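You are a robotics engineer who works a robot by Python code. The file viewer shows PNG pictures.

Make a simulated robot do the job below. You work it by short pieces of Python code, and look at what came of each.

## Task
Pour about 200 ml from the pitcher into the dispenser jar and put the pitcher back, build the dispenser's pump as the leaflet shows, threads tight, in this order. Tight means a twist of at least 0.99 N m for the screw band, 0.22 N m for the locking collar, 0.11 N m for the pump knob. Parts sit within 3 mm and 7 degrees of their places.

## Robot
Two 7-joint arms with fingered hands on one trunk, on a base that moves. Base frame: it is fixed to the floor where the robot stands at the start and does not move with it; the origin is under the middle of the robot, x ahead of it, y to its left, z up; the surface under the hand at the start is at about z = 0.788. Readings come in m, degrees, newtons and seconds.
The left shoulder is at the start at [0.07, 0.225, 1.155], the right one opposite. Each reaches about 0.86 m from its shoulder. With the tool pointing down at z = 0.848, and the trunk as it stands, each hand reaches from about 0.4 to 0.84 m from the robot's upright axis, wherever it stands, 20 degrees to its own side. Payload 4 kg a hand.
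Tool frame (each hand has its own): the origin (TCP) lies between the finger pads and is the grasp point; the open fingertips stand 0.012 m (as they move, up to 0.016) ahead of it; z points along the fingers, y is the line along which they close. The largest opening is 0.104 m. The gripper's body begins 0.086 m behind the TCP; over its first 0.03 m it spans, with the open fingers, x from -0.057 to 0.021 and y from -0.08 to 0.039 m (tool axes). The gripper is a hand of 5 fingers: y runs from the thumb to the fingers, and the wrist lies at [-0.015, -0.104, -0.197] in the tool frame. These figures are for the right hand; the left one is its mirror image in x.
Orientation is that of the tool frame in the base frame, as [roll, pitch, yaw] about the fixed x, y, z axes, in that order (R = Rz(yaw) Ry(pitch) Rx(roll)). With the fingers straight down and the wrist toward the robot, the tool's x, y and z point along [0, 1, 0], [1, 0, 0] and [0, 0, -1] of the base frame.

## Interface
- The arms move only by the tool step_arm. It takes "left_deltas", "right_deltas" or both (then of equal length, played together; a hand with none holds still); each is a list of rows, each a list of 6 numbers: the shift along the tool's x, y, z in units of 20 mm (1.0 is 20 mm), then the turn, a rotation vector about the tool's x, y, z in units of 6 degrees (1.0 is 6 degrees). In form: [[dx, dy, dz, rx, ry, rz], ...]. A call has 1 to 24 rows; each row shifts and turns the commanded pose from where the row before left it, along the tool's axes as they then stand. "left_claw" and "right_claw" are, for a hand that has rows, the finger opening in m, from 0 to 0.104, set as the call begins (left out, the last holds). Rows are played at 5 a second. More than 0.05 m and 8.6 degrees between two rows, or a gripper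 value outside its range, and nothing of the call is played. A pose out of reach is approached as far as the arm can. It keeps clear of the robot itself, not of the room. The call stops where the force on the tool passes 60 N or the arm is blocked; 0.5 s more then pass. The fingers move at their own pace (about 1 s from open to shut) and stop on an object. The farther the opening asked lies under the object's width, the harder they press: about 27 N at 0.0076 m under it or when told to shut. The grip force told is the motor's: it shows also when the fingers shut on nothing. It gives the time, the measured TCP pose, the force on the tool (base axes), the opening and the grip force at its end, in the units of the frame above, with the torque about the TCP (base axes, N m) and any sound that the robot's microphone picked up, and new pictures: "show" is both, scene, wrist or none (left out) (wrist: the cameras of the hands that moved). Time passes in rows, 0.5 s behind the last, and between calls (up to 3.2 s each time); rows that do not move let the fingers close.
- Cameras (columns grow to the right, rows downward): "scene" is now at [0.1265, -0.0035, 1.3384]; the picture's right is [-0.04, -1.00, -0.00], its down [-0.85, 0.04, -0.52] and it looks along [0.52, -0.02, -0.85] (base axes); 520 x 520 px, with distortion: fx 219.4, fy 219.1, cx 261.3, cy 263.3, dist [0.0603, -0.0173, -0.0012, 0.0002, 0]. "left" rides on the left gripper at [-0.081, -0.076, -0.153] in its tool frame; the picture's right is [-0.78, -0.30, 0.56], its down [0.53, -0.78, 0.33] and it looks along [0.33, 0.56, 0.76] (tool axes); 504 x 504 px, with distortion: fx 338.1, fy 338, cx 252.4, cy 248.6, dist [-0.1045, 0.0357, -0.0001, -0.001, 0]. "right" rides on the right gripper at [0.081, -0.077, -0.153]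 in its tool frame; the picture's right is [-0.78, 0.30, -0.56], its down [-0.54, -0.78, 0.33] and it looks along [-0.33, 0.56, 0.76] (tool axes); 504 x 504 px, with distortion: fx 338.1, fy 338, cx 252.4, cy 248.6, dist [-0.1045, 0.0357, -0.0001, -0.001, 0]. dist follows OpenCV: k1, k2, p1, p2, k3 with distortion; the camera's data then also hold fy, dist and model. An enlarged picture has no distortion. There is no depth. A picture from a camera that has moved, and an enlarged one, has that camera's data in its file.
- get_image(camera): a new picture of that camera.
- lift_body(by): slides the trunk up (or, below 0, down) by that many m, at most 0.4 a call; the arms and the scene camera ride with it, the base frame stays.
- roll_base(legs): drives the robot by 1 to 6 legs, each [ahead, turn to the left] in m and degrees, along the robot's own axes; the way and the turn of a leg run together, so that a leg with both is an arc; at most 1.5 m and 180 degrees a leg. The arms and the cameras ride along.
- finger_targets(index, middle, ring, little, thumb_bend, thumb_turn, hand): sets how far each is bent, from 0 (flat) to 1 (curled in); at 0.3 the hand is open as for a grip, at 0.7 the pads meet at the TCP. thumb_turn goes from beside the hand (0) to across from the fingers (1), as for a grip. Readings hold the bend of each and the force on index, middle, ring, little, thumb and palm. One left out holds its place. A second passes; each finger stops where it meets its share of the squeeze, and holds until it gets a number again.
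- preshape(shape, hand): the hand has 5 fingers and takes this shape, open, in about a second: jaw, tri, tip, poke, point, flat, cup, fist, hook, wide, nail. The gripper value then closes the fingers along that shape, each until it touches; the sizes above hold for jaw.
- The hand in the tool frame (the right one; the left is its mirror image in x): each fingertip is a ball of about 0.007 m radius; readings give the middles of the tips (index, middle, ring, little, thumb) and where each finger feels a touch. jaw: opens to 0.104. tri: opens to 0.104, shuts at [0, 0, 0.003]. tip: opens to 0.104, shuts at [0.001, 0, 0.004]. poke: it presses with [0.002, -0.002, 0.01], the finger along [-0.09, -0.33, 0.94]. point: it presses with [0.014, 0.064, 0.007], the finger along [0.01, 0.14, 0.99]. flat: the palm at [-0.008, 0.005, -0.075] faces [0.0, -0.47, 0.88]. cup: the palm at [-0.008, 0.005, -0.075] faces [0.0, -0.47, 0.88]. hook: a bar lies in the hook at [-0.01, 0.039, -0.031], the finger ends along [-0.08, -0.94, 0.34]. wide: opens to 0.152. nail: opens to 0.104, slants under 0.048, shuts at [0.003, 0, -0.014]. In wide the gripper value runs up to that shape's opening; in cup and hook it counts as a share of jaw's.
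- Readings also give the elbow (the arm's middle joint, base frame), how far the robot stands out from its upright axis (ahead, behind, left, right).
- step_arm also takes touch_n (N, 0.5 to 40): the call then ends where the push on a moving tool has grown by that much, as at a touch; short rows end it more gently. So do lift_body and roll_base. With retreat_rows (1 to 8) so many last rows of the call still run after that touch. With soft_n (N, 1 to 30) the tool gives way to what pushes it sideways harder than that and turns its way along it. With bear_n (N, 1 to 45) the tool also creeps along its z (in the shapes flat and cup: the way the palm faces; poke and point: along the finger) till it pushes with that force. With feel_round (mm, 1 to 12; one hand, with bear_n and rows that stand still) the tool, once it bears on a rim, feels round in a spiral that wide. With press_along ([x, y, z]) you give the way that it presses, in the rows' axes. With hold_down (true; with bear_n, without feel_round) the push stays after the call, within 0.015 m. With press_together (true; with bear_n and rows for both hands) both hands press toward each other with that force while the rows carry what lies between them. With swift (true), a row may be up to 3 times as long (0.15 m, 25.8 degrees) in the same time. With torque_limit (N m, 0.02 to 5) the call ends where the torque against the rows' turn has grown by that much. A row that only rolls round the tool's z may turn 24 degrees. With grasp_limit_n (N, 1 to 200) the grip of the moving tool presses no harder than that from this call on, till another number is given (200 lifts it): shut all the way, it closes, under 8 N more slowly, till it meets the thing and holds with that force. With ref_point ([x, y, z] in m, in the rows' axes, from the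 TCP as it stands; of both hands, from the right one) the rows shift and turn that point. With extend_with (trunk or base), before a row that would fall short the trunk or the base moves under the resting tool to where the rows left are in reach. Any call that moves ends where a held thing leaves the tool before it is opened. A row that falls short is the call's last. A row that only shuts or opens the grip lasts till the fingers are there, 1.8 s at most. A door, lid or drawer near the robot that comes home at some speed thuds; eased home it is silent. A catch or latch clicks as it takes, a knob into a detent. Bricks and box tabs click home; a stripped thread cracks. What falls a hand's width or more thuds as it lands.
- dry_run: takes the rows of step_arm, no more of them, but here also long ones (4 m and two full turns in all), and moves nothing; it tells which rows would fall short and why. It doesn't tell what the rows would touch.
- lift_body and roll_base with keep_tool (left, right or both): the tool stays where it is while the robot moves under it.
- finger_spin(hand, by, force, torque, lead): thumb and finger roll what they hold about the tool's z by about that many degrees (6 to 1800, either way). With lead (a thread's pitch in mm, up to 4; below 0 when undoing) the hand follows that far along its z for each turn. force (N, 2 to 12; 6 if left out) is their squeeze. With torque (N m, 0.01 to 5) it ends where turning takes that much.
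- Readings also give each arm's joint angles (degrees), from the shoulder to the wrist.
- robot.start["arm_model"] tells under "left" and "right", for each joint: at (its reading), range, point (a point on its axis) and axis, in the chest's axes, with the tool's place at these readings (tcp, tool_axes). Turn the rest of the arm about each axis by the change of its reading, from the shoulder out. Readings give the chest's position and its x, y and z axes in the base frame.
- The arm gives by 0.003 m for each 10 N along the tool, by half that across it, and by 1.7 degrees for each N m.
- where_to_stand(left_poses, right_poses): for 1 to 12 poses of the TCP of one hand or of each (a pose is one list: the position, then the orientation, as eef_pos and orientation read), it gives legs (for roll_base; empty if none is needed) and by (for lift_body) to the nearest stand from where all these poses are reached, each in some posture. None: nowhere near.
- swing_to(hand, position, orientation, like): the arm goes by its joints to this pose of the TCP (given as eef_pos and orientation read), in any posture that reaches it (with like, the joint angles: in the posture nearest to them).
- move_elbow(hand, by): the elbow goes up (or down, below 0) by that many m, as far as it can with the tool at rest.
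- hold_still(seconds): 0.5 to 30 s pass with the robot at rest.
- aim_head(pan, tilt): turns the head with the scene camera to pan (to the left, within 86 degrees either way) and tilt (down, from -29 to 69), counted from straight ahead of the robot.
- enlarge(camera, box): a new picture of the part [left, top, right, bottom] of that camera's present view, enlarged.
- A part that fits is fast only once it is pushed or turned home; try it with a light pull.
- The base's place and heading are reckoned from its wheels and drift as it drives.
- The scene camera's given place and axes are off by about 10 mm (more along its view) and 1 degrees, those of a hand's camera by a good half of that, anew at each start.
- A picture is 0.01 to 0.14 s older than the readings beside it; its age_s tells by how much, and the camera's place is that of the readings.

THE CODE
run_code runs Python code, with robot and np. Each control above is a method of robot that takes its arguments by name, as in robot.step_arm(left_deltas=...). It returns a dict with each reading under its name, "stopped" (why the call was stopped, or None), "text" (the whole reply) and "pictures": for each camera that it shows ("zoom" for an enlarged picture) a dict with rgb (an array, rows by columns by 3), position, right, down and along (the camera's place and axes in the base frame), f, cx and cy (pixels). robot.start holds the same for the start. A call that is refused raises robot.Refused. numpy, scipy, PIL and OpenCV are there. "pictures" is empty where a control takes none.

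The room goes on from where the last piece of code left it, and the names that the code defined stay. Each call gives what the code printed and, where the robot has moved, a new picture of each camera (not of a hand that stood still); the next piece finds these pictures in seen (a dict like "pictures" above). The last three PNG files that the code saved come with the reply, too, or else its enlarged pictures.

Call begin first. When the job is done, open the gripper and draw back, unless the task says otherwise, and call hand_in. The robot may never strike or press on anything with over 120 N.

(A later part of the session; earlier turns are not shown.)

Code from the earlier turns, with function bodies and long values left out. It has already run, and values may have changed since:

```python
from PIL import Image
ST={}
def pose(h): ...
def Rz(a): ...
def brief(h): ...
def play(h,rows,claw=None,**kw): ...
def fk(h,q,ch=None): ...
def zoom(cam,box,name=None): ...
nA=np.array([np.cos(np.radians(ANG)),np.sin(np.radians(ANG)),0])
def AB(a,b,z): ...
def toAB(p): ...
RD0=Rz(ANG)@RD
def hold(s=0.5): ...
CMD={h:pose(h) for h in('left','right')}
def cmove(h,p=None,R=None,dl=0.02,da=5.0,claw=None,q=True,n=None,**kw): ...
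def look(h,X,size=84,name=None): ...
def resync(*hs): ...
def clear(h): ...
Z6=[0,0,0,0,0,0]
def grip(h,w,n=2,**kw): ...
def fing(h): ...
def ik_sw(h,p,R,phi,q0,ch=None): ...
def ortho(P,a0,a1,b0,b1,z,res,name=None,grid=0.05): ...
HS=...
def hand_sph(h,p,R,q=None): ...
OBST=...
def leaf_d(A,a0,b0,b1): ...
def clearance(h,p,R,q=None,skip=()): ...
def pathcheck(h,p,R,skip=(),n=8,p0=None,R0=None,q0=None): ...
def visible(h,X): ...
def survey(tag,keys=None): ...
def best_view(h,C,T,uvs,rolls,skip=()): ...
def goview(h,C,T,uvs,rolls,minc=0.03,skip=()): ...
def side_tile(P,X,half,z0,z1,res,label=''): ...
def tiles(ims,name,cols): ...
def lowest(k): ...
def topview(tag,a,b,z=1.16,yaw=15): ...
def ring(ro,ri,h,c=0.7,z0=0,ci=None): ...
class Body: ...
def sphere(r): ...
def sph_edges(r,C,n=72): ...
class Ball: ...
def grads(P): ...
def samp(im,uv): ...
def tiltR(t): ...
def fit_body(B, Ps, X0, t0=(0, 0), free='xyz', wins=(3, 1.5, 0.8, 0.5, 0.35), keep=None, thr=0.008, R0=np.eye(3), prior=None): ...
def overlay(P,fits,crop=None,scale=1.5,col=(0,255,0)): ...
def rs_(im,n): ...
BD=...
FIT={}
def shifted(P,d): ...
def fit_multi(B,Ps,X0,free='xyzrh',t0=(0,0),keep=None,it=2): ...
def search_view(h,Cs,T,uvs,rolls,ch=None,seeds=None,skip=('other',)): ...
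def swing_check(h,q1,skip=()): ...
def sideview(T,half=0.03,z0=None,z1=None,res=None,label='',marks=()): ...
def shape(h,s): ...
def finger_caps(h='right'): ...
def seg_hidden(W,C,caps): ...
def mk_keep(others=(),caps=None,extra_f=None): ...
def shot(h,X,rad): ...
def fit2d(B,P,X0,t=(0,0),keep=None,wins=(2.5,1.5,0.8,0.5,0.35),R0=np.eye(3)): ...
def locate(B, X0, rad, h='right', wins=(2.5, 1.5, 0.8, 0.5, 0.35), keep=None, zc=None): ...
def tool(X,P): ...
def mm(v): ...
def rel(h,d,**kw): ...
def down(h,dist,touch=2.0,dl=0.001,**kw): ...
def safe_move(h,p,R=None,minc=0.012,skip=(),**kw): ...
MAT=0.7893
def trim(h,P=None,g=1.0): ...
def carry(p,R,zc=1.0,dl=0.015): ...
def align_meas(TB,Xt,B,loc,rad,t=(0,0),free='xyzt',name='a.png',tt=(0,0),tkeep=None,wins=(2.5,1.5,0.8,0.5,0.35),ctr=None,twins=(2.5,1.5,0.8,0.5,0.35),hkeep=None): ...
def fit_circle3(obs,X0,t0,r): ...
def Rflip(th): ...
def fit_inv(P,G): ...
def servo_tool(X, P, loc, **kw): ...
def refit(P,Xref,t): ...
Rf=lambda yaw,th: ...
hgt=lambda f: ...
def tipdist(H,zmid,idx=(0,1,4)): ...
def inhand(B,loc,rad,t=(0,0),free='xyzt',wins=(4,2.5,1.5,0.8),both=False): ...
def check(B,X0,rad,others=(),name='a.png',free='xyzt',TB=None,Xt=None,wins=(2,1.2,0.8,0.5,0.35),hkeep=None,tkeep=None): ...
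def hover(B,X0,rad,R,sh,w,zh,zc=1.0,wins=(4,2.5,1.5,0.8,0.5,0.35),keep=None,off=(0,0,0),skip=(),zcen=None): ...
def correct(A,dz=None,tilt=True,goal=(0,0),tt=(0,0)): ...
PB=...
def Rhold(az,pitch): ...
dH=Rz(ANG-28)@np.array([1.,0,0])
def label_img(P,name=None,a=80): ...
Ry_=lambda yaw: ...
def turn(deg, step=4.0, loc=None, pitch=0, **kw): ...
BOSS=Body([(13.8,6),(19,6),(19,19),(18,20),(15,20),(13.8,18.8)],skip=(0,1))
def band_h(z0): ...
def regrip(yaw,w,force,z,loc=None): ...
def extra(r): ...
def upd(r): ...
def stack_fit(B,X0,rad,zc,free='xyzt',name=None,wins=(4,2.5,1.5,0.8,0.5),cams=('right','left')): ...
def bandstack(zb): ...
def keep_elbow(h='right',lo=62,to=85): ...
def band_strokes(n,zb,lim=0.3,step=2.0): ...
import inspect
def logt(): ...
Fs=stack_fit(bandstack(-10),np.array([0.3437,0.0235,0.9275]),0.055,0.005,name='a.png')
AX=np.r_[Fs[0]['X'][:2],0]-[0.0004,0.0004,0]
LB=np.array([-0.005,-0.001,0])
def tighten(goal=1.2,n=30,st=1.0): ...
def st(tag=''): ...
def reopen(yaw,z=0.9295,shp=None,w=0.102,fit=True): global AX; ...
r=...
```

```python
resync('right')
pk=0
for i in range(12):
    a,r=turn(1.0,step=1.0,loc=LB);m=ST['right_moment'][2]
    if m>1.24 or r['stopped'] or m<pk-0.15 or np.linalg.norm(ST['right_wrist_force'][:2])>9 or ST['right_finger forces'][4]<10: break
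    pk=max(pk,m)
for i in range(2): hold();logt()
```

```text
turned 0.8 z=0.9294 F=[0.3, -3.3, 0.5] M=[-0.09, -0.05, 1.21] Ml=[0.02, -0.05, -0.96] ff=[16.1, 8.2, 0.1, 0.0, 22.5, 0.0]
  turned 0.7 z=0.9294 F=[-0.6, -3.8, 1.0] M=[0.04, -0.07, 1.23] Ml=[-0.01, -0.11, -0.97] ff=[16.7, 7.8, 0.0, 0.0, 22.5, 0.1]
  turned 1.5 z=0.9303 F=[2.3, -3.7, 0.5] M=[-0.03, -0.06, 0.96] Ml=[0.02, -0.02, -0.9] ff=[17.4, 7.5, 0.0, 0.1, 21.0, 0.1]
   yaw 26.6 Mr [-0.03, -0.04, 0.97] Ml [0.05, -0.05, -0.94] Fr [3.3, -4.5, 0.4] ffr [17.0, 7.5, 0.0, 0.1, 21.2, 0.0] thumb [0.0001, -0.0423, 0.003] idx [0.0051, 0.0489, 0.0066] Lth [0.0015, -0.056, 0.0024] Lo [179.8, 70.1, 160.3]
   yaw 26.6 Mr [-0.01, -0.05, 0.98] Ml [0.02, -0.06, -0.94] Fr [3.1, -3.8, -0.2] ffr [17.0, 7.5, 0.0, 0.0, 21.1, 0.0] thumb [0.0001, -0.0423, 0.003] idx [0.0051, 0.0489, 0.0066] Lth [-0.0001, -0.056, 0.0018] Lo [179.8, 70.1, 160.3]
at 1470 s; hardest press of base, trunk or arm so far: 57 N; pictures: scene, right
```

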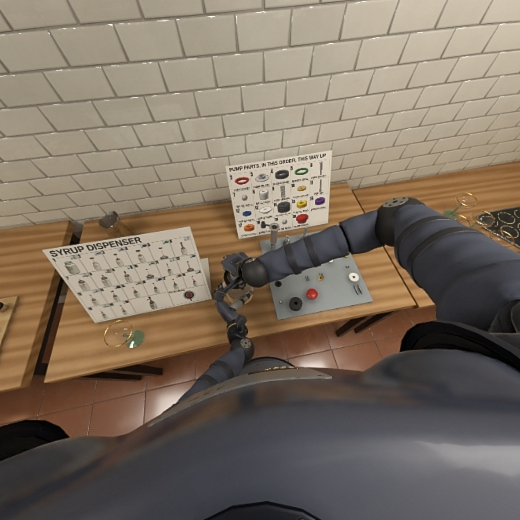

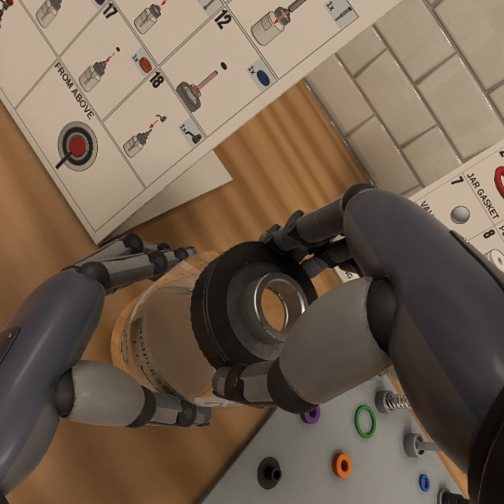

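```python
for i in range(10):
    a,r=turn(-1.5,step=1.5,loc=LB)
    if ST['right_moment'][2]<0.25: break
grip('right',0.104,3);grip('left',0.13,3)
rel('right',[0,0,0.004]);hold();resync('right');rel('right',[0,0,0.035],dl=0.01)
rel('left',-0.002*dH);hold();resync('left');rel('left',-0.022*dH,dl=0.005);hold();resync('left')
Fs=stack_fit(bandstack(-10),np.r_[AX[:2]+[0.002,-0.001],0.9275],0.055,0.005,name='a.png',wins=(6,4,2.5,1.5,0.8,0.5))
AX=np.r_[Fs[0]['X'][:2],0];JL=np.r_[Fs[1]['X'][:2],0.927]
P=look('left',np.r_[JL[:2],0.855],230)
JAR=JL.copy();label_img(P,'b.png');JAR=np.r_[AX[:2],0.927];print(toAB(JAR))
```

```text
turned -1.1 z=0.9303 F=[2.4, -3.1, -0.2] M=[-0.01, -0.05, 0.77] Ml=[0.07, -0.04, -0.8] ff=[17.0, 7.9, 0.0, 0.0, 21.4, 0.0]
  turned -1.1 z=0.9302 F=[3.2, -2.8, 0.8] M=[-0.03, -0.02, 0.58] Ml=[0.07, 0.01, -0.7] ff=[16.1, 8.2, 0.1, 0.0, 21.0, 0.0]
  turned -1.3 z=0.9303 F=[3.5, -2.5, 0.1] M=[0.02, 0.01, 0.4] Ml=[0.08, -0.02, -0.57] ff=[16.2, 8.4, 0.0, 0.0, 20.9, 0.0]
  turned -1.0 z=0.9304 F=[4.0, -3.0, 0.0] M=[0.01, 0.02, 0.17] Ml=[0.15, -0.02, -0.22] ff=[15.4, 9.0, 0.0, 0.0, 22.0, 0.1]
  right w=0.1013 g=0.1 ff=[0.0, 0.0, 0.1, 0.0, 0.0, 0.0] bend=[0.31, 0.3, 0.3, 0.31, 0.3, 0.97] F=[0.3, 0.8, 0.0] M=[0.01, 0.05, 0.01]
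   tips=[[0.0067, 0.0578, 0.0033], [-0.0107, 0.0589, 0.0042], [-0.0273, 0.0597, -0.0006], [-0.0432, 0.057, -0.0191], [-0.0001, -0.0596, 0.0012]] {}
  left w=0.1315 g=0.0 ff=[0.0, 0.0, 0.1, 0.0, 0.1, 0.0] bend=[0.23, 0.23, 0.21, 0.14, 0.0, 1.0] F=[0.2, -0.3, 0.1] M=[0.0, 0.01, 0.0]
   tips=[[-0.0062, 0.0706, -0.0051], [0.0115, 0.0721, -0.0045], [0.0256, 0.072, -0.0072], [0.0431, 0.0682, -0.027], [0.0001, -0.073, -0.0059]] {}
   right [0.3533 0.0187 0.9274] [ 1.4 -0.5] err 0.18 frac 0.81
   left [0.3528 0.017  0.9264] [ 0.1 -0.3] err 0.19 frac 0.79
[ 0.3497 -0.054   0.927 ]
at 1483 s; hardest press of base, trunk or arm so far: 57 N; pictures: scene, right, left, a.png, b.png
```

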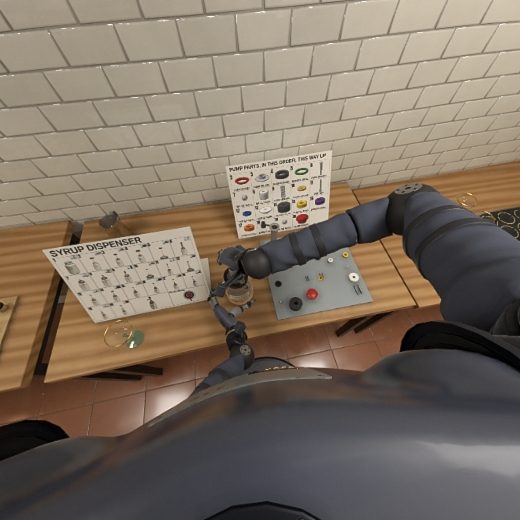

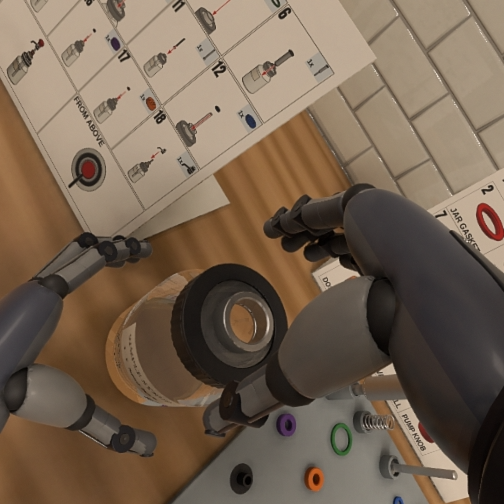

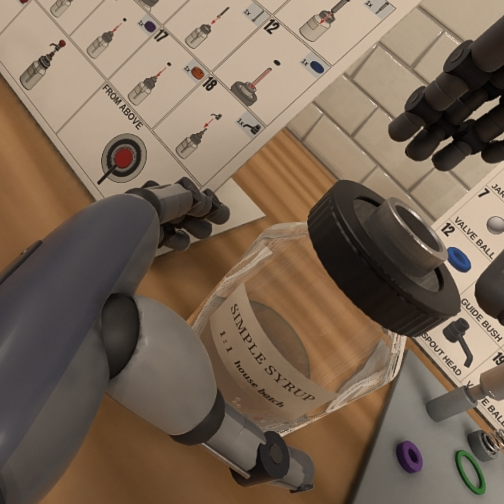

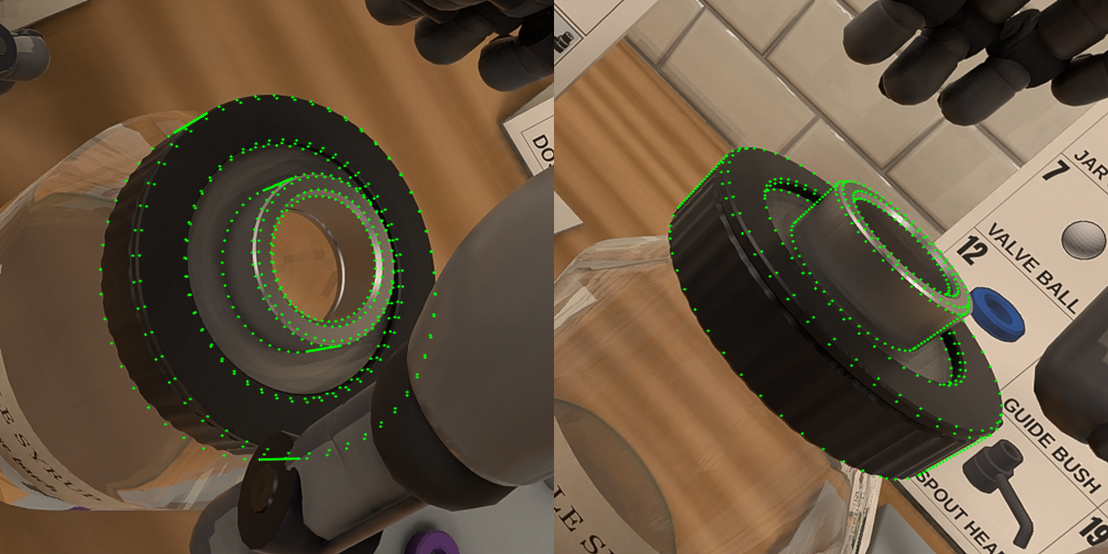

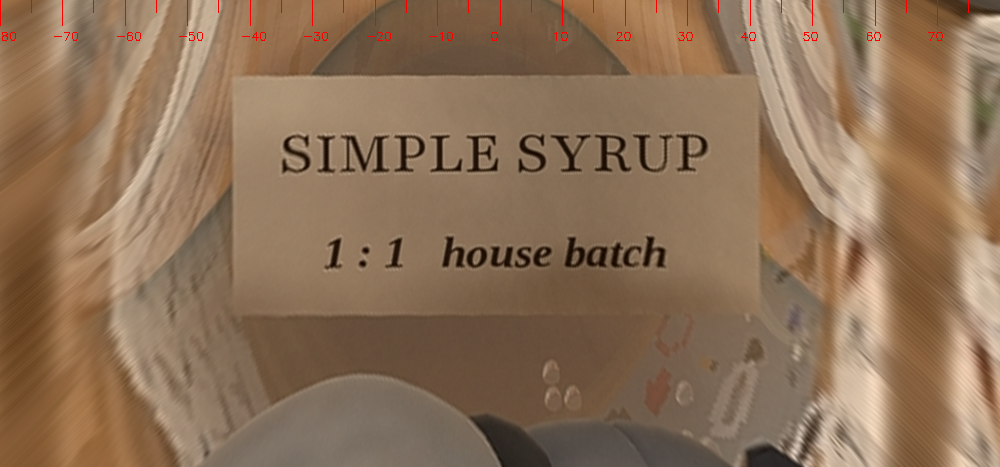

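```python
zoom('scene',[40,215,135,310],'a.png');zoom('scene',[120,215,215,310],'b.png');zoom('scene',[222,140,338,256],'c.png')
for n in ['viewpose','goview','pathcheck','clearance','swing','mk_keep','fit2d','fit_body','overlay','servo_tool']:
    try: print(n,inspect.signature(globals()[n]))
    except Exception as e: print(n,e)
print(OBST)
for k,B in BD.items(): print(k,np.round(B.p*1000,1).tolist() if hasattr(B,'p') else B.__dict__)
print({k:np.round(v['X'],4).tolist() for k,v in FIT.items()})
print(np.round(BOSS.p*1000,1).tolist(),np.round(PB.p*1000,1).tolist())
```

```text
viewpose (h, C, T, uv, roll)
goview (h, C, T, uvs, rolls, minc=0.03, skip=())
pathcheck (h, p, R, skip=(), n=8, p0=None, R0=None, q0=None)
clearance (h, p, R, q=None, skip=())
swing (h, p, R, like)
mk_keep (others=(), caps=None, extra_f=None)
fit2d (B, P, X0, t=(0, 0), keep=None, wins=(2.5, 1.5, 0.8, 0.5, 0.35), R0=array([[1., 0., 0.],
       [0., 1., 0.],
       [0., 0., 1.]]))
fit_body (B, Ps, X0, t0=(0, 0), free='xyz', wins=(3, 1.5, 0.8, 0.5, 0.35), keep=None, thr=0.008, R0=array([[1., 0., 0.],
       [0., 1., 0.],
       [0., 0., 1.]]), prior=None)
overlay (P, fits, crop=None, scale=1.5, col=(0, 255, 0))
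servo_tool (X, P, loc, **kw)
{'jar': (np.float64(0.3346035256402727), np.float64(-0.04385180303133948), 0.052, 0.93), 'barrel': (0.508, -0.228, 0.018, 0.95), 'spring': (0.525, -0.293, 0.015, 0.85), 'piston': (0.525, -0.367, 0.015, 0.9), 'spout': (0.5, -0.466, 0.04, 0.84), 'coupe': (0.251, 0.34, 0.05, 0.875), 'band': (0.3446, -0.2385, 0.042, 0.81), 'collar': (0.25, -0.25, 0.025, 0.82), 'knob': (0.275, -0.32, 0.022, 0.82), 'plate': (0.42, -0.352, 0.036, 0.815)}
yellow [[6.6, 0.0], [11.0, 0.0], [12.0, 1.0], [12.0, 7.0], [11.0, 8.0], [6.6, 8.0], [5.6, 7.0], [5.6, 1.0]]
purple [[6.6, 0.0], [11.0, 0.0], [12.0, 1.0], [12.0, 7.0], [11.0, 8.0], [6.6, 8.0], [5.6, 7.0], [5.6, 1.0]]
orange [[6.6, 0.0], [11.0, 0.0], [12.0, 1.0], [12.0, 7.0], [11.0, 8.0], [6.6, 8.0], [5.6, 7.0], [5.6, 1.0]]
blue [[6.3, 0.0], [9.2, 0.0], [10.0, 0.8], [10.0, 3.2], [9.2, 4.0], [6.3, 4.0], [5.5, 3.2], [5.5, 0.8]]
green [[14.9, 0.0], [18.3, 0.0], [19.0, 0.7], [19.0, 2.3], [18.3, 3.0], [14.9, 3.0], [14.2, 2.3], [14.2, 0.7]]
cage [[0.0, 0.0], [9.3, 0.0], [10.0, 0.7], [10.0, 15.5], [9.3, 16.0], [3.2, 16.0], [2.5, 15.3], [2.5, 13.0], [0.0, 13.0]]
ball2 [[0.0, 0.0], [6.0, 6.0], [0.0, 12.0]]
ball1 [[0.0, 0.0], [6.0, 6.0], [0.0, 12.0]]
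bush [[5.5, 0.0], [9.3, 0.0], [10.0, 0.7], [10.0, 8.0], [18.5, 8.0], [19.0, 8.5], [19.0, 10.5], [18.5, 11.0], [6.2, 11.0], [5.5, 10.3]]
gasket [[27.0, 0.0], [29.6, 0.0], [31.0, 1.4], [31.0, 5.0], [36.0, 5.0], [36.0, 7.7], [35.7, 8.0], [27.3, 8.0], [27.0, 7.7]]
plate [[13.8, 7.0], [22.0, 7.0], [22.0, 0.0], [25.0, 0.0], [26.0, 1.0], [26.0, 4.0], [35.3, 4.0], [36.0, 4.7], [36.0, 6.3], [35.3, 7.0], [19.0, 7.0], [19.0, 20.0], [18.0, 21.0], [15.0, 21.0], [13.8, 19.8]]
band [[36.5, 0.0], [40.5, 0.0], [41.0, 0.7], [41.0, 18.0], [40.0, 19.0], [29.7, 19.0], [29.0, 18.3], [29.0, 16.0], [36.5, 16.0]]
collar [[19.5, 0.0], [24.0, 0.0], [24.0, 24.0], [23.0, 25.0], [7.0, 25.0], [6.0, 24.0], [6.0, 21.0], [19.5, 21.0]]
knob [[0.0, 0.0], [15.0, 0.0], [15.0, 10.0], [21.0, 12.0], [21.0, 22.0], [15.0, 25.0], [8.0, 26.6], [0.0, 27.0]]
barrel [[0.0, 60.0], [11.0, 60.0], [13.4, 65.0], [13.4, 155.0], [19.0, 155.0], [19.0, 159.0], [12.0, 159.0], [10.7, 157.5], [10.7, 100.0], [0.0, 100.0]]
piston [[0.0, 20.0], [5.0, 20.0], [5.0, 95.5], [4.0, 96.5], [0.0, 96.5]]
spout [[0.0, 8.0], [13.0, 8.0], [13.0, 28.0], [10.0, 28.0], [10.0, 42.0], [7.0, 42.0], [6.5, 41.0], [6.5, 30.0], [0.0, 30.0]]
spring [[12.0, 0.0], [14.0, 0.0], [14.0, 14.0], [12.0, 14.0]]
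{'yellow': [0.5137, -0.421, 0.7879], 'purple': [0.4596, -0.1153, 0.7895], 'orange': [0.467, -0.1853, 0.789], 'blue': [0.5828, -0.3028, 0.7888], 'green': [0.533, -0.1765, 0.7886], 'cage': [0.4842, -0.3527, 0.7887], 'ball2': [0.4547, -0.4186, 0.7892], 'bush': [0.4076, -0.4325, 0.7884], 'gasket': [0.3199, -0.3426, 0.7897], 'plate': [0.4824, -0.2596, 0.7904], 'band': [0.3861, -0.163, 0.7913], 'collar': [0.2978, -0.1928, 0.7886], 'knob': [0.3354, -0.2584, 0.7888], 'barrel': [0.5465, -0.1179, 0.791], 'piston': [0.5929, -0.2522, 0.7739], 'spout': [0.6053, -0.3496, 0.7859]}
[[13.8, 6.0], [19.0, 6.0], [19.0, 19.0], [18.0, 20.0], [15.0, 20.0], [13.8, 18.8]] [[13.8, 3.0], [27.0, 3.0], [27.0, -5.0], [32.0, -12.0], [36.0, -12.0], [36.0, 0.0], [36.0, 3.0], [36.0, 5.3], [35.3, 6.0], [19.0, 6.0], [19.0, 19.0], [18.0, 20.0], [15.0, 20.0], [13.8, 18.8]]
at 1483 s; hardest press of base, trunk or arm so far: 57 N; pictures: a.png, b.png, c.png
```

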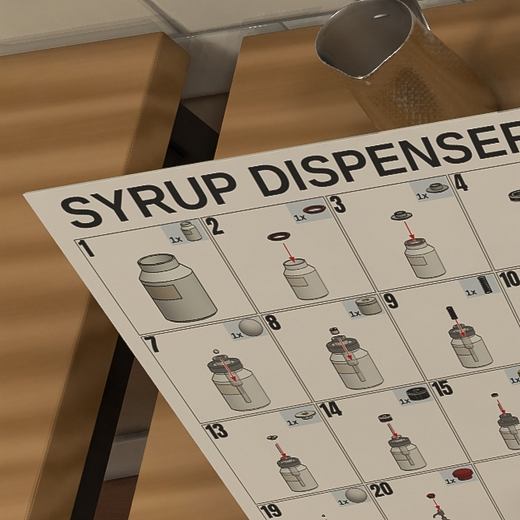

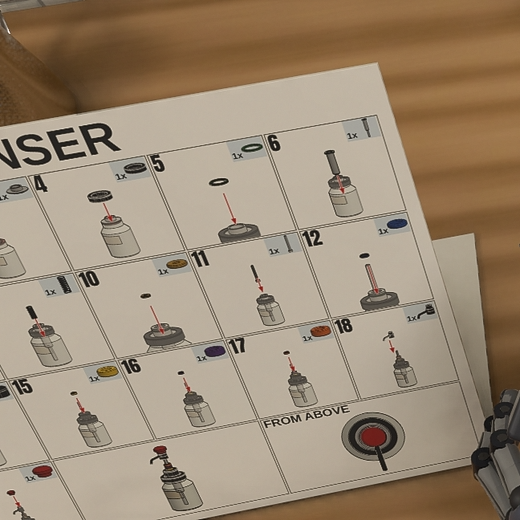

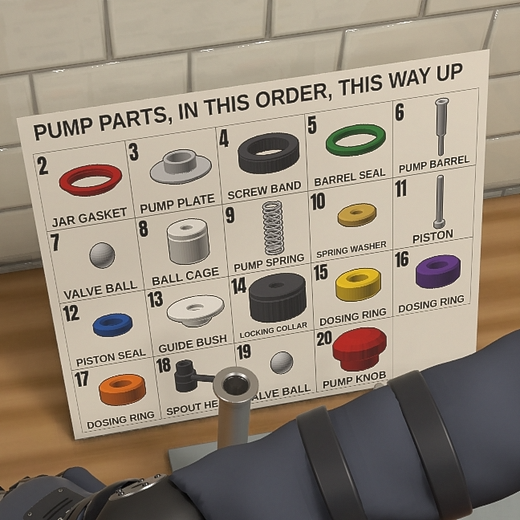

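```python
print(HS, MAT)
for k in ('band','plate'): OBST.pop(k,None)
OBST['jar']=(*toAB(JAR)[:2],0.052,0.947)
cmove('right',np.r_[JAR[:2],1.0],Ry_(40),dl=0.01)
shape('right','nail');grip('right',0.047,3)
cmove('right',np.r_[JAR[:2]+0.0*nA[:2],0.975],Rz(90)@RD0 if False else Rz(65)@RD0,dl=0.01);keep_elbow();hold();brief('right')
p,R=pose('right')
P=look('left',p+[0,0,0.03],260)
im=side_tile(P,p,0.075,p[2]-0.03,p[2]+0.1,0.00015);Image.fromarray(im).save('a.png');print(P['position'],p,tool(P['position'],dict(tp=p,tR=R)))
```

```text
[[ 0.006  0.059  0.003  0.009]
 [-0.028  0.06   0.     0.009]
 [-0.043  0.057 -0.019  0.009]
 [ 0.    -0.06   0.002  0.01 ]
 [ 0.012  0.03  -0.065  0.014]
 [-0.048  0.03  -0.07   0.014]
 [ 0.008  0.06  -0.03   0.013]
 [-0.045  0.058 -0.04   0.012]
 [ 0.    -0.055 -0.04   0.014]
 [ 0.    -0.045 -0.09   0.028]
 [-0.018 -0.01  -0.11   0.04 ]
 [-0.015 -0.07  -0.155  0.042]
 [-0.015 -0.104 -0.197  0.045]
 [ 0.09  -0.087 -0.167  0.028]] 0.7893
  right w=0.0474 g=0.0 ff=[0.0, 0.0, 0.1, 0.1, 0.0, 0.0] bend=[0.61, 0.93, 0.95, 0.96, 0.39, 1.0] F=[-0.9, -0.4, -0.5] M=[0.01, 0.03, 0.01]
   tips=[[0.0007, 0.0299, -0.0138], [-0.0086, -0.0034, -0.0471], [-0.0251, -0.0069, -0.0556], [-0.0361, -0.0079, -0.0614], [0.0011, -0.0311, -0.0137]] {}
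right: t=1489.1 p=[0.3536 0.0205 0.9761] o=[-179.9, 0.0, 166.9] F=[-0.7, -0.1, 0.5] M=[0.01, 0.05, 0.03] w=0.0474 g=0.1 ff=[0.1, 0.0, 0.0, 0.0, 0.0, 0.0] q=[81.3, 22.3, -124.7, 98.5, 42.2, -22.0, 45.0] el=[0.3503, -0.3345, 1.3615]
[ 0.1892 -0.0031  0.9842] [0.3536 0.0205 0.9761] [ 0.1547 -0.0603 -0.008 ]
at 1489 s; hardest press of base, trunk or arm so far: 57 N; pictures: scene, right, a.png
```

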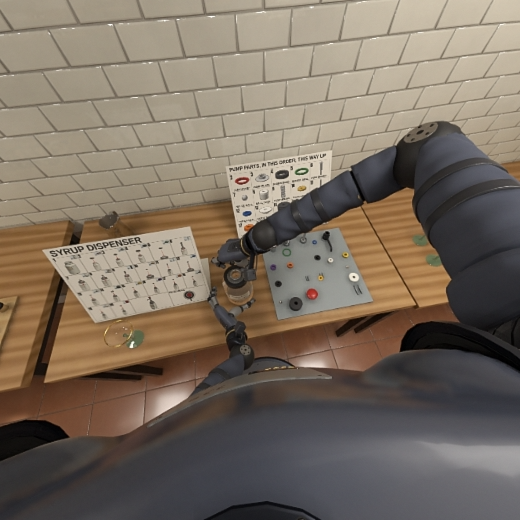

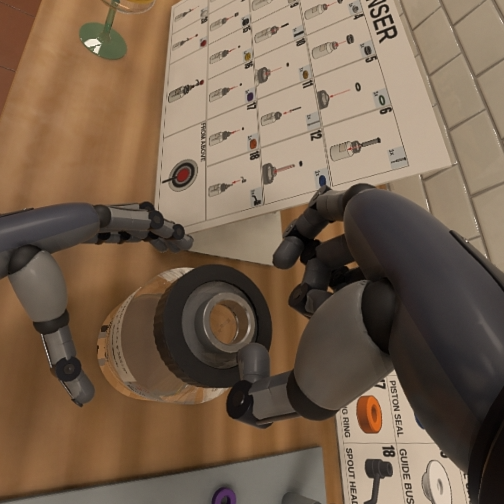

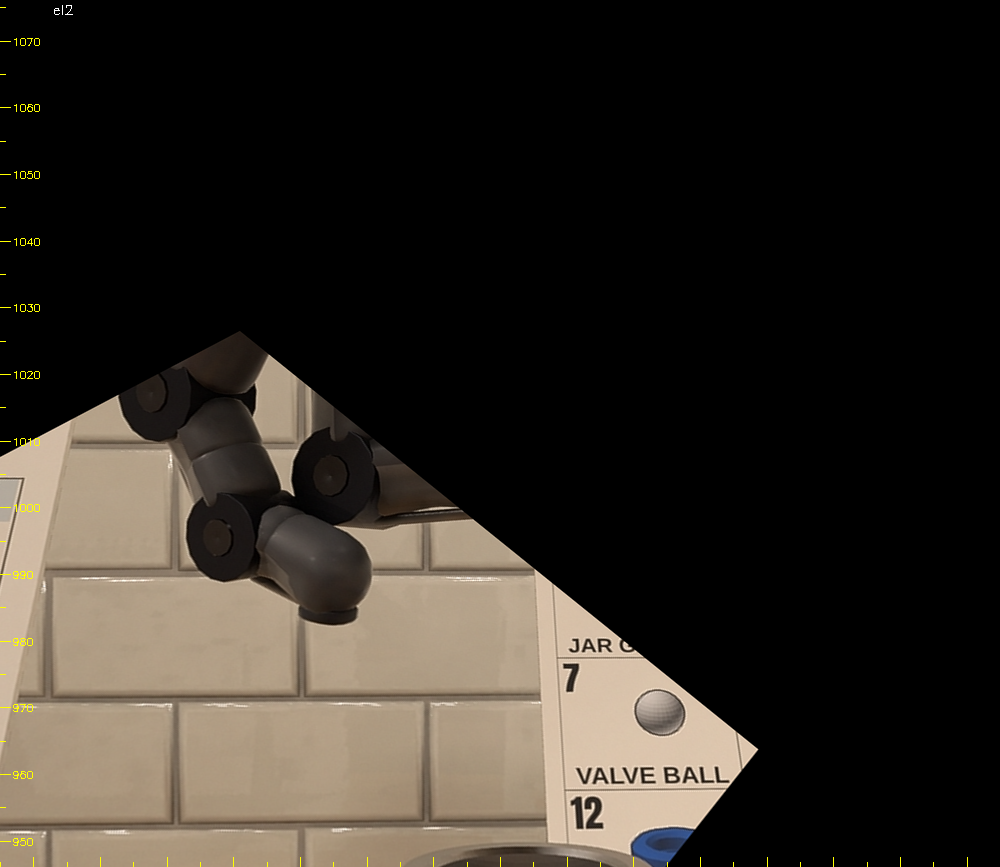

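```python
Xg=np.array(FIT['green']['X']);Xg[2]=MAT
for yaw in (-50,-62,-70):
    for sw in (45,60,75,90):
        q,e=ik_sw('right',np.r_[Xg[:2],0.782],Rz(yaw)@RD0,sw,[30,40,-70,90,0,-60,120]);el=fk('right',q)[2][3]
        print(yaw,sw,q.round(),round(e,4),toAB(el).round(3))
print([j['range'] for j in robot.start['arm_model']['right']['joints']] if 'joints' in robot.start['arm_model']['right'] else robot.start['arm_model']['right'])
```

```text
-50 45 [ 35.   6. -52.  34.  -8. -57.  99.] 0.0 [ 0.168 -0.307  1.154]
-50 60 [ 39.   8. -67.  34.   3. -57. 104.] 0.0 [ 0.181 -0.317  1.165]
-50 75 [ 43.   9. -82.  34.  15. -56. 110.] 0.0 [ 0.195 -0.322  1.177]
-50 90 [ 47.   9. -97.  34.  26. -54. 115.] 0.0 [ 0.209 -0.322  1.191]
-62 45 [ 40.  -1. -53.  20.  -5. -58. 108.] 0.0 [ 0.192 -0.27   1.173]
-62 60 [ 42.   1. -68.  20.   8. -58. 112.] 0.0 [ 0.198 -0.274  1.178]
-62 75 [ 45.   1. -83.  20.  21. -57. 115.] 0.0 [ 0.204 -0.277  1.185]
-62 90 [ 47.   1. -98.  20.  34. -56. 117.] 0.0 [ 0.211 -0.277  1.191]
-70 45 [ 44.  -6. -50.   7.  -6. -56. 114.] 0.0048 [ 0.207 -0.239  1.193]
-70 60 [ 45.  -6. -61.   7.   4. -56. 115.] 0.0048 [ 0.207 -0.239  1.193]
-70 75 [ 45.  -5. -69.   7.  11. -56. 115.] 0.0048 [ 0.207 -0.239  1.193]
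-70 90 [ 45.  -5. -70.   7.  13. -56. 115.] 0.0048 [ 0.207 -0.239  1.193]
{'at': [83.84, 63.65, -30.51, 103.57, -103.79, 112.32, -152.37], 'range': [[-66.0, 170.0], [-23.0, 147.0], [-147.0, 147.0], [2.0, 144.0], [-164.0, 164.0], [-115.0, 115.0], [-172.0, 172.0]], 'point': [[0.0698, -0.1549, 0.0001], [0.0698, -0.2249, 0.0001], [0.1135, -0.3136, -0.0046], [0.2263, -0.5161, 0.0006], [0.2797, -0.4898, 0.0825], [0.3694, -0.3993, 0.2504], [0.4025, -0.3993, 0.2065]], 'axis': [[0.0, -1.0, 0.0001], [-0.1071, -0.0001, -0.9943], [0.4413, -0.8961, -0.0474], [-0.7132, -0.3823, 0.5875], [0.4258, 0.4294, 0.7964], [-0.3707, 0.8858, -0.2794], [0.6019, 0.0, -0.7986]], 'slides': [False, False, False, False, False, False, False], 'tcp': [0.4739, -0.3843, 0.0531], 'tool_axes': [[-0.0003, 1.0, -0.0002], [1.0, 0.0003, 0.0001], [0.0001, -0.0002, -1.0]]}
at 1489 s; hardest press of base, trunk or arm so far: 57 N; pictures: none, as the robot has not moved
```

```python
rel('left',[0,0,0.02]-0.005*dH,dl=0.01)
OBST['barrel']=(0.5109,-0.2271,0.019,0.951);OBST['spring']=(0.526,-0.293,0.011,0.84);OBST['piston']=(0.5288,-0.3681,0.007,0.888)
cmove('right',np.r_[JAR[:2],1.01],Rz(30)@RD0,dl=0.015)
RG=Rz(-57)@RD0;xo=RG[:,0]
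safe_move('right',np.r_[AB(0.42,-0.22,0)[:2],1.01],Rz(0)@RD0)
safe_move('right',np.r_[(Xg-0.025*xo)[:2],1.0],RG,minc=0.0)
brief('right')
cmove('right',np.r_[(Xg-0.025*xo)[:2],0.85],RG,dl=0.008,touch_n=4);hold();brief('right')
F=locate(BD['green'],Xg,0.04);print(toAB(F['X']),F['err'],F['frac']);Image.fromarray(overlay(F['P'],[F])).save('a.png')
zoom('scene',[245,200,345,300],'b.png');
```

```text
right: t=1498.1 p=[ 0.5141 -0.1918  0.9996] o=[-179.7, 0.3, 44.9] F=[-0.2, 0.6, -1.3] M=[0.03, -0.04, 0.01] w=0.0474 g=0.1 ff=[0.1, 0.0, 0.0, 0.0, 0.0, 0.1] q=[64.2, 33.8, -91.9, 88.6, 35.6, -91.4, 119.7] el=[0.3139, -0.4002, 1.2933]
right: t=1505.0 p=[ 0.515  -0.1938  0.8498] o=[-179.9, 0.3, 45.0] F=[-0.6, -0.2, 0.0] M=[0.01, 0.01, 0.02] w=0.0474 g=0.0 ff=[0.1, 0.0, 0.1, 0.1, 0.1, 0.0] q=[52.1, 22.2, -95.9, 61.7, 28.0, -72.8, 122.0] el=[0.2916, -0.345, 1.2209]
[ 0.4856 -0.2817  0.7893] 0.07466860002607378 0.8729281767955801
at 1505 s; hardest press of base, trunk or arm so far: 57 N; pictures: scene, right, left, a.png, b.png
```

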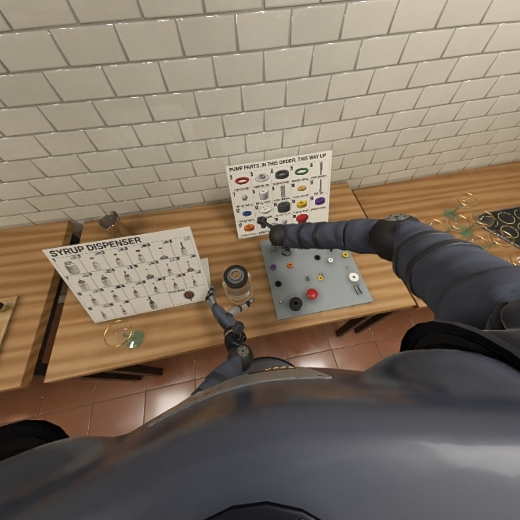

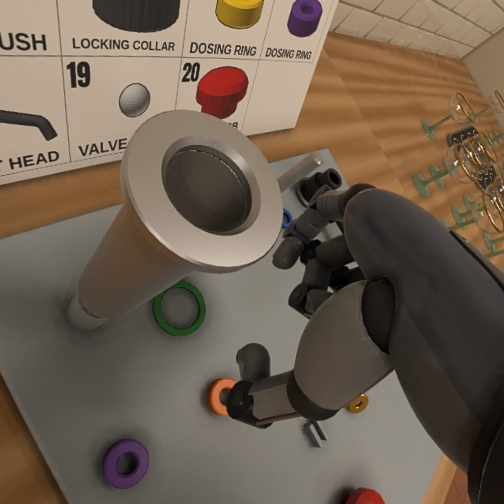

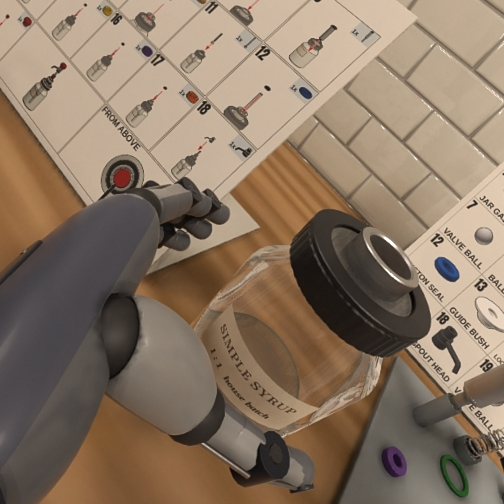

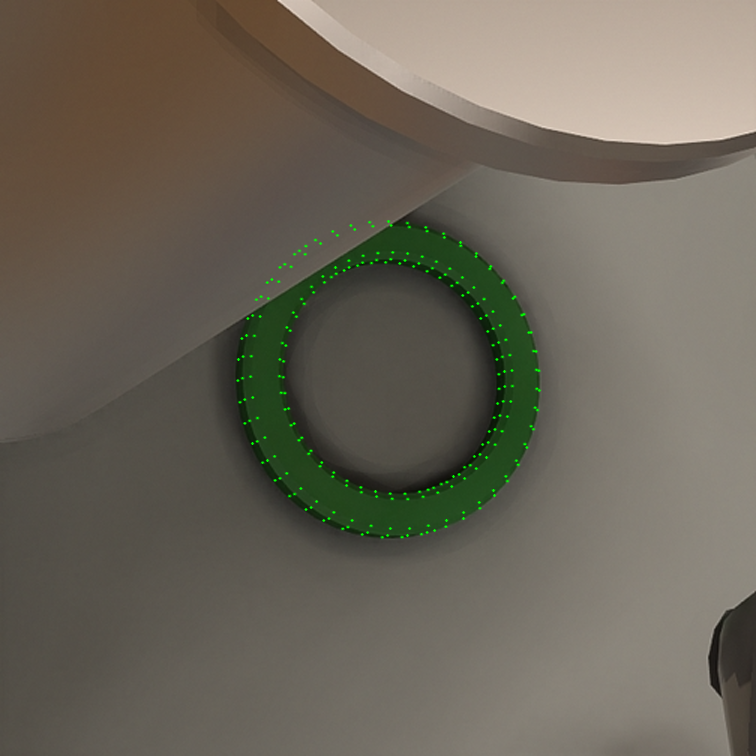

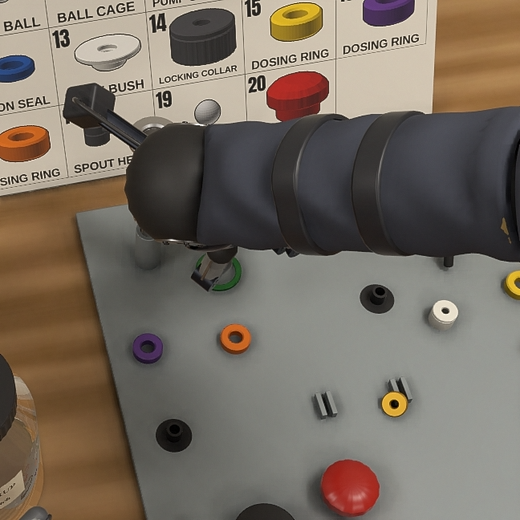

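```python
trim('right',F['P'],0.6);Xg=F['X'].copy()
NL=np.array([0.0015,-0.0005,-0.008])
pg=Xg-RG@NL
r=cmove('right',np.r_[(pg-0.015*xo)[:2],0.835],RG,dl=0.004,touch_n=2.5);assert not r['stopped']
r=cmove('right',np.r_[(pg-0.010*xo)[:2],0.795],RG,dl=0.004,touch_n=2.5);assert not r['stopped']
r=cmove('right',np.r_[pg[:2],0.789],RG,dl=0.002,touch_n=2.5);assert not r['stopped']
hold();brief('right');fing('right')
F=locate(BD['green'],Xg,0.05);print(mm(tool(F['X'],F['P'])),F['err'],F['frac']);Image.fromarray(overlay(F['P'],[F])).save('a.png')
look('left',Xg+[0.01,0.01,0.05],150,'b.png');
```

```text
right: t=1511.0 p=[ 0.5326 -0.1777  0.7898] o=[-179.9, 0.3, 45.0] F=[0.1, 0.6, 0.5] M=[-0.02, -0.02, 0.04] w=0.0474 g=0.1 ff=[0.0, 0.0, 0.0, 0.0, 0.0, 0.0] q=[47.8, 7.7, -95.8, 32.3, 28.9, -58.8, 116.9] el=[0.2713, -0.2668, 1.193]
  right w=0.0474 g=0.1 ff=[0.0, 0.0, 0.0, 0.0, 0.0, 0.0] bend=[0.61, 0.93, 0.95, 0.96, 0.39, 1.0] F=[0.1, 0.6, 0.5] M=[-0.02, -0.02, 0.04]
   tips=[[0.001, 0.0307, -0.0131], [-0.0086, -0.0034, -0.0471], [-0.0253, -0.0072, -0.0561], [-0.0361, -0.0085, -0.062], [0.0011, -0.0311, -0.0137]] {}
[ 0.91 -0.61  0.44] 0.0946438916418832 0.32222222222222224
at 1511 s; hardest press of base, trunk or arm so far: 57 N; pictures: scene, right, a.png, b.png
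```

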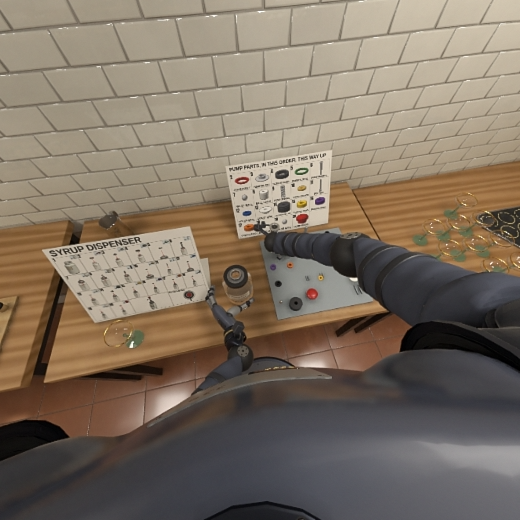

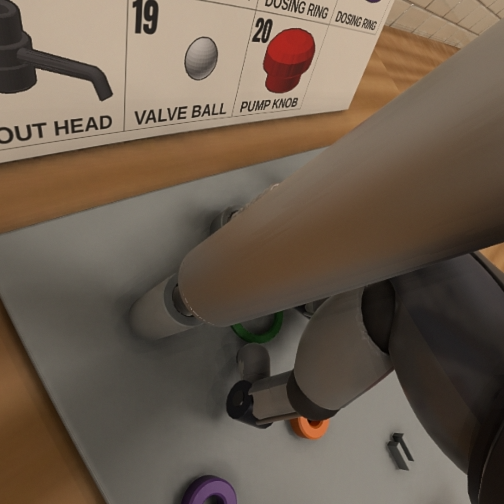

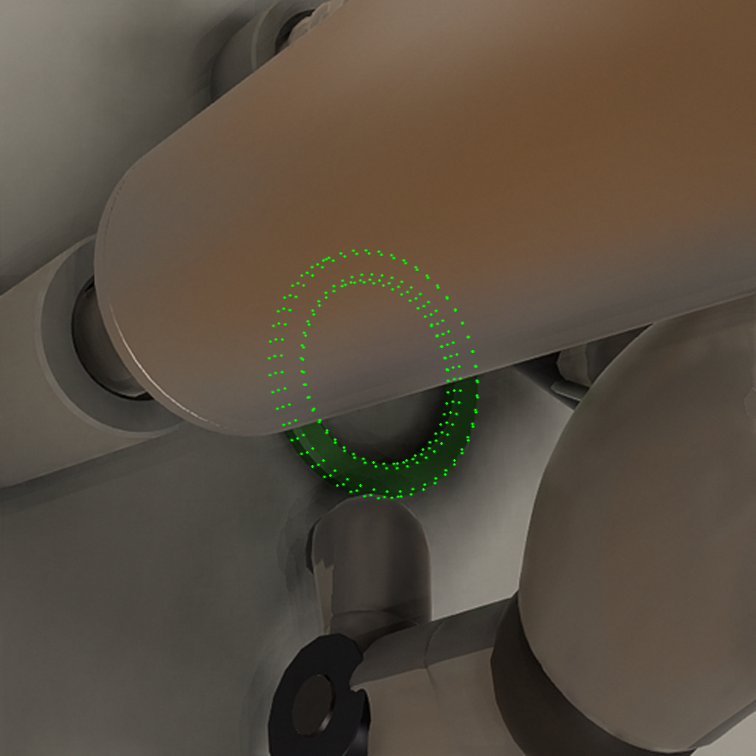

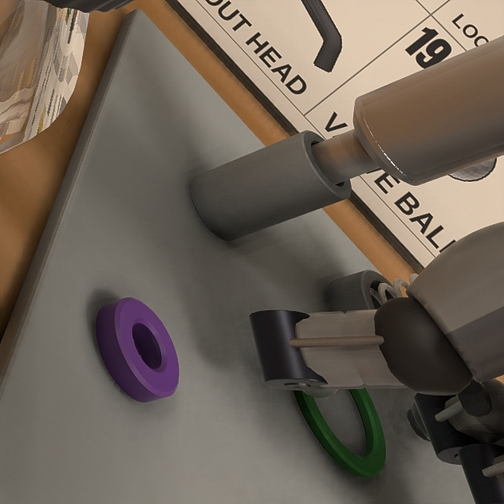

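```python
def nailpick(force=5,maxd=0.012,lift=0.016):
    hit=down('right',maxd,touch=2.0,dl=0.001)
    r=play('right',[Z6]*2,bear_n=3);print(pose('right')[0],ST['right_wrist_force']);fing('right')
    r=play('right',[Z6]*5,claw=0.0,grasp_limit_n=force,bear_n=3);print(pose('right')[0]);fing('right')
    CMD['right']=(np.r_[CMD['right'][0][:2],pose('right')[0][2]],CMD['right'][1])
    rel('right',[0,0,lift],dl=0.008);hold();fing('right')
nailpick()
look('left',Xg+[0.0,0.0,0.02],110,'b.png');
```

```text
['stopped in row 9 (right hand): the force on the tool changed by as much as was asked; the commanded pose now l']
  down: hit=True z=0.7803 F=[-0.3, -0.7, 0.1] ff=[0.1, 0.0, 0.0, 0.0, 0.5, 0.1]
[ 0.5333 -0.1771  0.78  ] [-1.9, -0.2, 4.8]
  right w=0.0467 g=0.1 ff=[0.6, 0.1, 0.0, 0.1, 3.7, 0.0] bend=[0.61, 0.93, 0.95, 0.96, 0.39, 1.0] F=[-1.9, -0.2, 4.8] M=[0.04, 0.0, 0.05]
   tips=[[0.001, 0.0299, -0.014], [-0.0086, -0.0034, -0.0471], [-0.0253, -0.0072, -0.0561], [-0.0361, -0.0085, -0.062], [0.001, -0.0313, -0.0149]] {'right_touch': [[0.0056, 0.0265, -0.0062], None, None, None, [-0.0038, -0.0258, -0.0064]]}
[ 0.5334 -0.1762  0.7821]
  right w=0.0321 g=5.7 ff=[6.9, 0.0, 0.0, 0.0, 6.4, 0.0] bend=[0.7, 0.96, 0.98, 0.99, 0.5, 1.0] F=[-0.4, 0.4, 2.8] M=[0.03, -0.01, -0.02]
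   tips=[[0.0014, 0.0229, -0.0142], [-0.0093, -0.0043, -0.0522], [-0.025, -0.0078, -0.0598], [-0.0358, -0.0078, -0.0665], [0.0027, -0.0247, -0.0143]] {'right_touch': [[-0.0008, 0.0185, -0.008], None, None, None, [0.0008, -0.019, -0.0073]]}
  right w=0.0318 g=5.0 ff=[5.1, 0.0, 0.1, 0.0, 5.1, 0.1] bend=[0.7, 1.0, 1.0, 1.0, 0.5, 1.0] F=[0.3, 0.8, -0.6] M=[0.0, -0.01, 0.0]
   tips=[[0.0014, 0.0229, -0.0142], [-0.0088, -0.0028, -0.0571], [-0.0257, -0.0055, -0.0646], [-0.0367, -0.0058, -0.0689], [0.0027, -0.0247, -0.0143]] {'right_touch': [[-0.0025, 0.0177, -0.0075], None, None, None, [-0.0002, -0.0182, -0.0081]]}
at 1517 s; hardest press of base, trunk or arm so far: 57 N; pictures: scene, right, b.png
```

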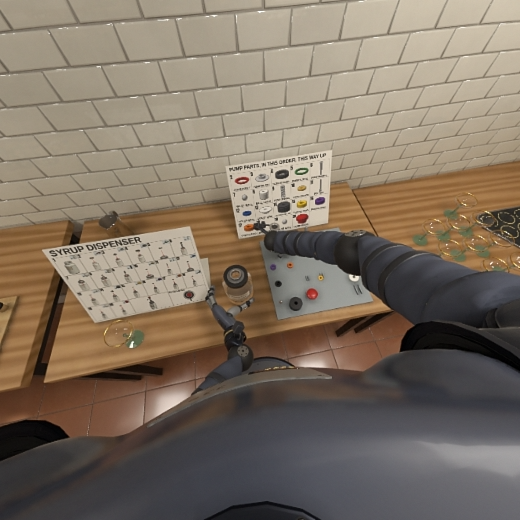

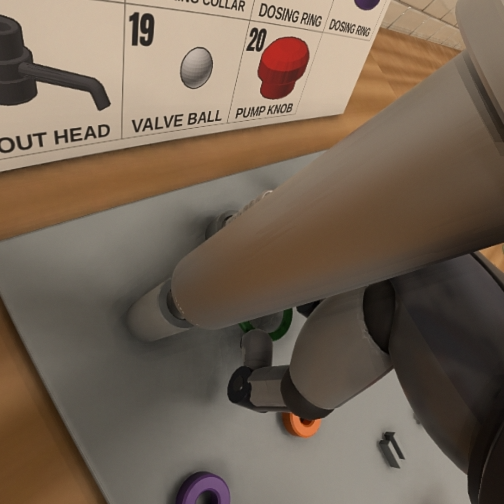

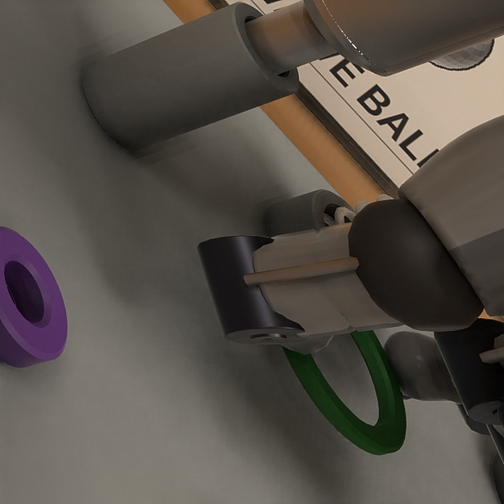

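```python
r=rel('right',-0.015*xo+[0,0,0.004],dl=0.003,touch_n=3);assert not r['stopped']
r=rel('right',-0.008*xo+[0,0,0.04],dl=0.005,touch_n=3);assert not r['stopped']
cmove('right',np.r_[CMD['right'][0][:2],0.985],dl=0.01);fing('right')
RJ=Rz(10)@RD0
safe_move('right',np.r_[AB(0.42,-0.2,0)[:2],0.99],Rz(-10)@RD0,minc=0.0,dl=0.012,da=3)
GL=np.array([0.0015,-0.0008,-0.0065])
XB=np.r_[JAR[:2],0.927]
safe_move('right',np.r_[XB[:2],0.985]-RJ@GL*[1,1,0],RJ,minc=0.0,dl=0.012,da=3)
cmove('right',np.r_[XB[:2],0.947+0.012]-RJ@GL,RJ,dl=0.005);fing('right');brief('right')
A=align_meas(bandstack(-10),XB,BD['green'],GL,0.05,ctr=XB+[0,0,0.02])
```

```text
right w=0.0296 g=5.1 ff=[5.1, 0.1, 0.1, 0.0, 5.3, 0.0] bend=[0.7, 1.0, 1.0, 1.0, 0.5, 1.0] F=[0.1, 0.1, -1.4] M=[-0.03, 0.0, 0.01]
   tips=[[0.0021, 0.0223, -0.0132], [-0.0088, -0.0028, -0.0571], [-0.0257, -0.0055, -0.0646], [-0.0367, -0.0058, -0.0689], [0.0008, -0.0246, -0.0144]] {'right_touch': [[-0.0017, 0.0179, -0.0069], None, None, None, [-0.0002, -0.0189, -0.0075]]}
  right w=0.0302 g=5.4 ff=[4.6, 0.1, 0.0, 0.0, 4.7, 0.0] bend=[0.7, 1.0, 1.0, 1.0, 0.5, 1.0] F=[-0.3, -0.9, -0.2] M=[-0.02, 0.04, -0.02]
   tips=[[0.003, 0.0206, -0.0136], [-0.0088, -0.0028, -0.0571], [-0.0257, -0.0055, -0.0646], [-0.0367, -0.0058, -0.0689], [0.0009, -0.025, -0.015]] {'right_touch': [[-0.0014, 0.0177, -0.0065], None, None, None, [-0.0007, -0.0192, -0.0063]]}
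right: t=1534.5 p=[0.3557 0.0193 0.9511] o=[-179.9, 0.0, 111.7] F=[-0.3, -0.9, -0.2] M=[-0.02, 0.04, -0.02] w=0.0302 g=5.4 ff=[4.6, 0.1, 0.0, 0.0, 4.7, 0.0] q=[60.8, 19.1, -106.7, 100.9, 17.2, -70.9, 94.7] el=[0.3154, -0.3207, 1.2551]
  target [0.355  0.0178 0.9249] res [0.67 0.67] err [0.24, 0.23] | held-target mm [-1.49  1.82 32.05] tilt [-1.9 -1.4] res [0.43 0.43] err 0.13 frac 0.76 loc [ 0.65 -0.71 -6.78]
at 1535 s; hardest press of base, trunk or arm so far: 57 N; pictures: scene, right, a.png
```

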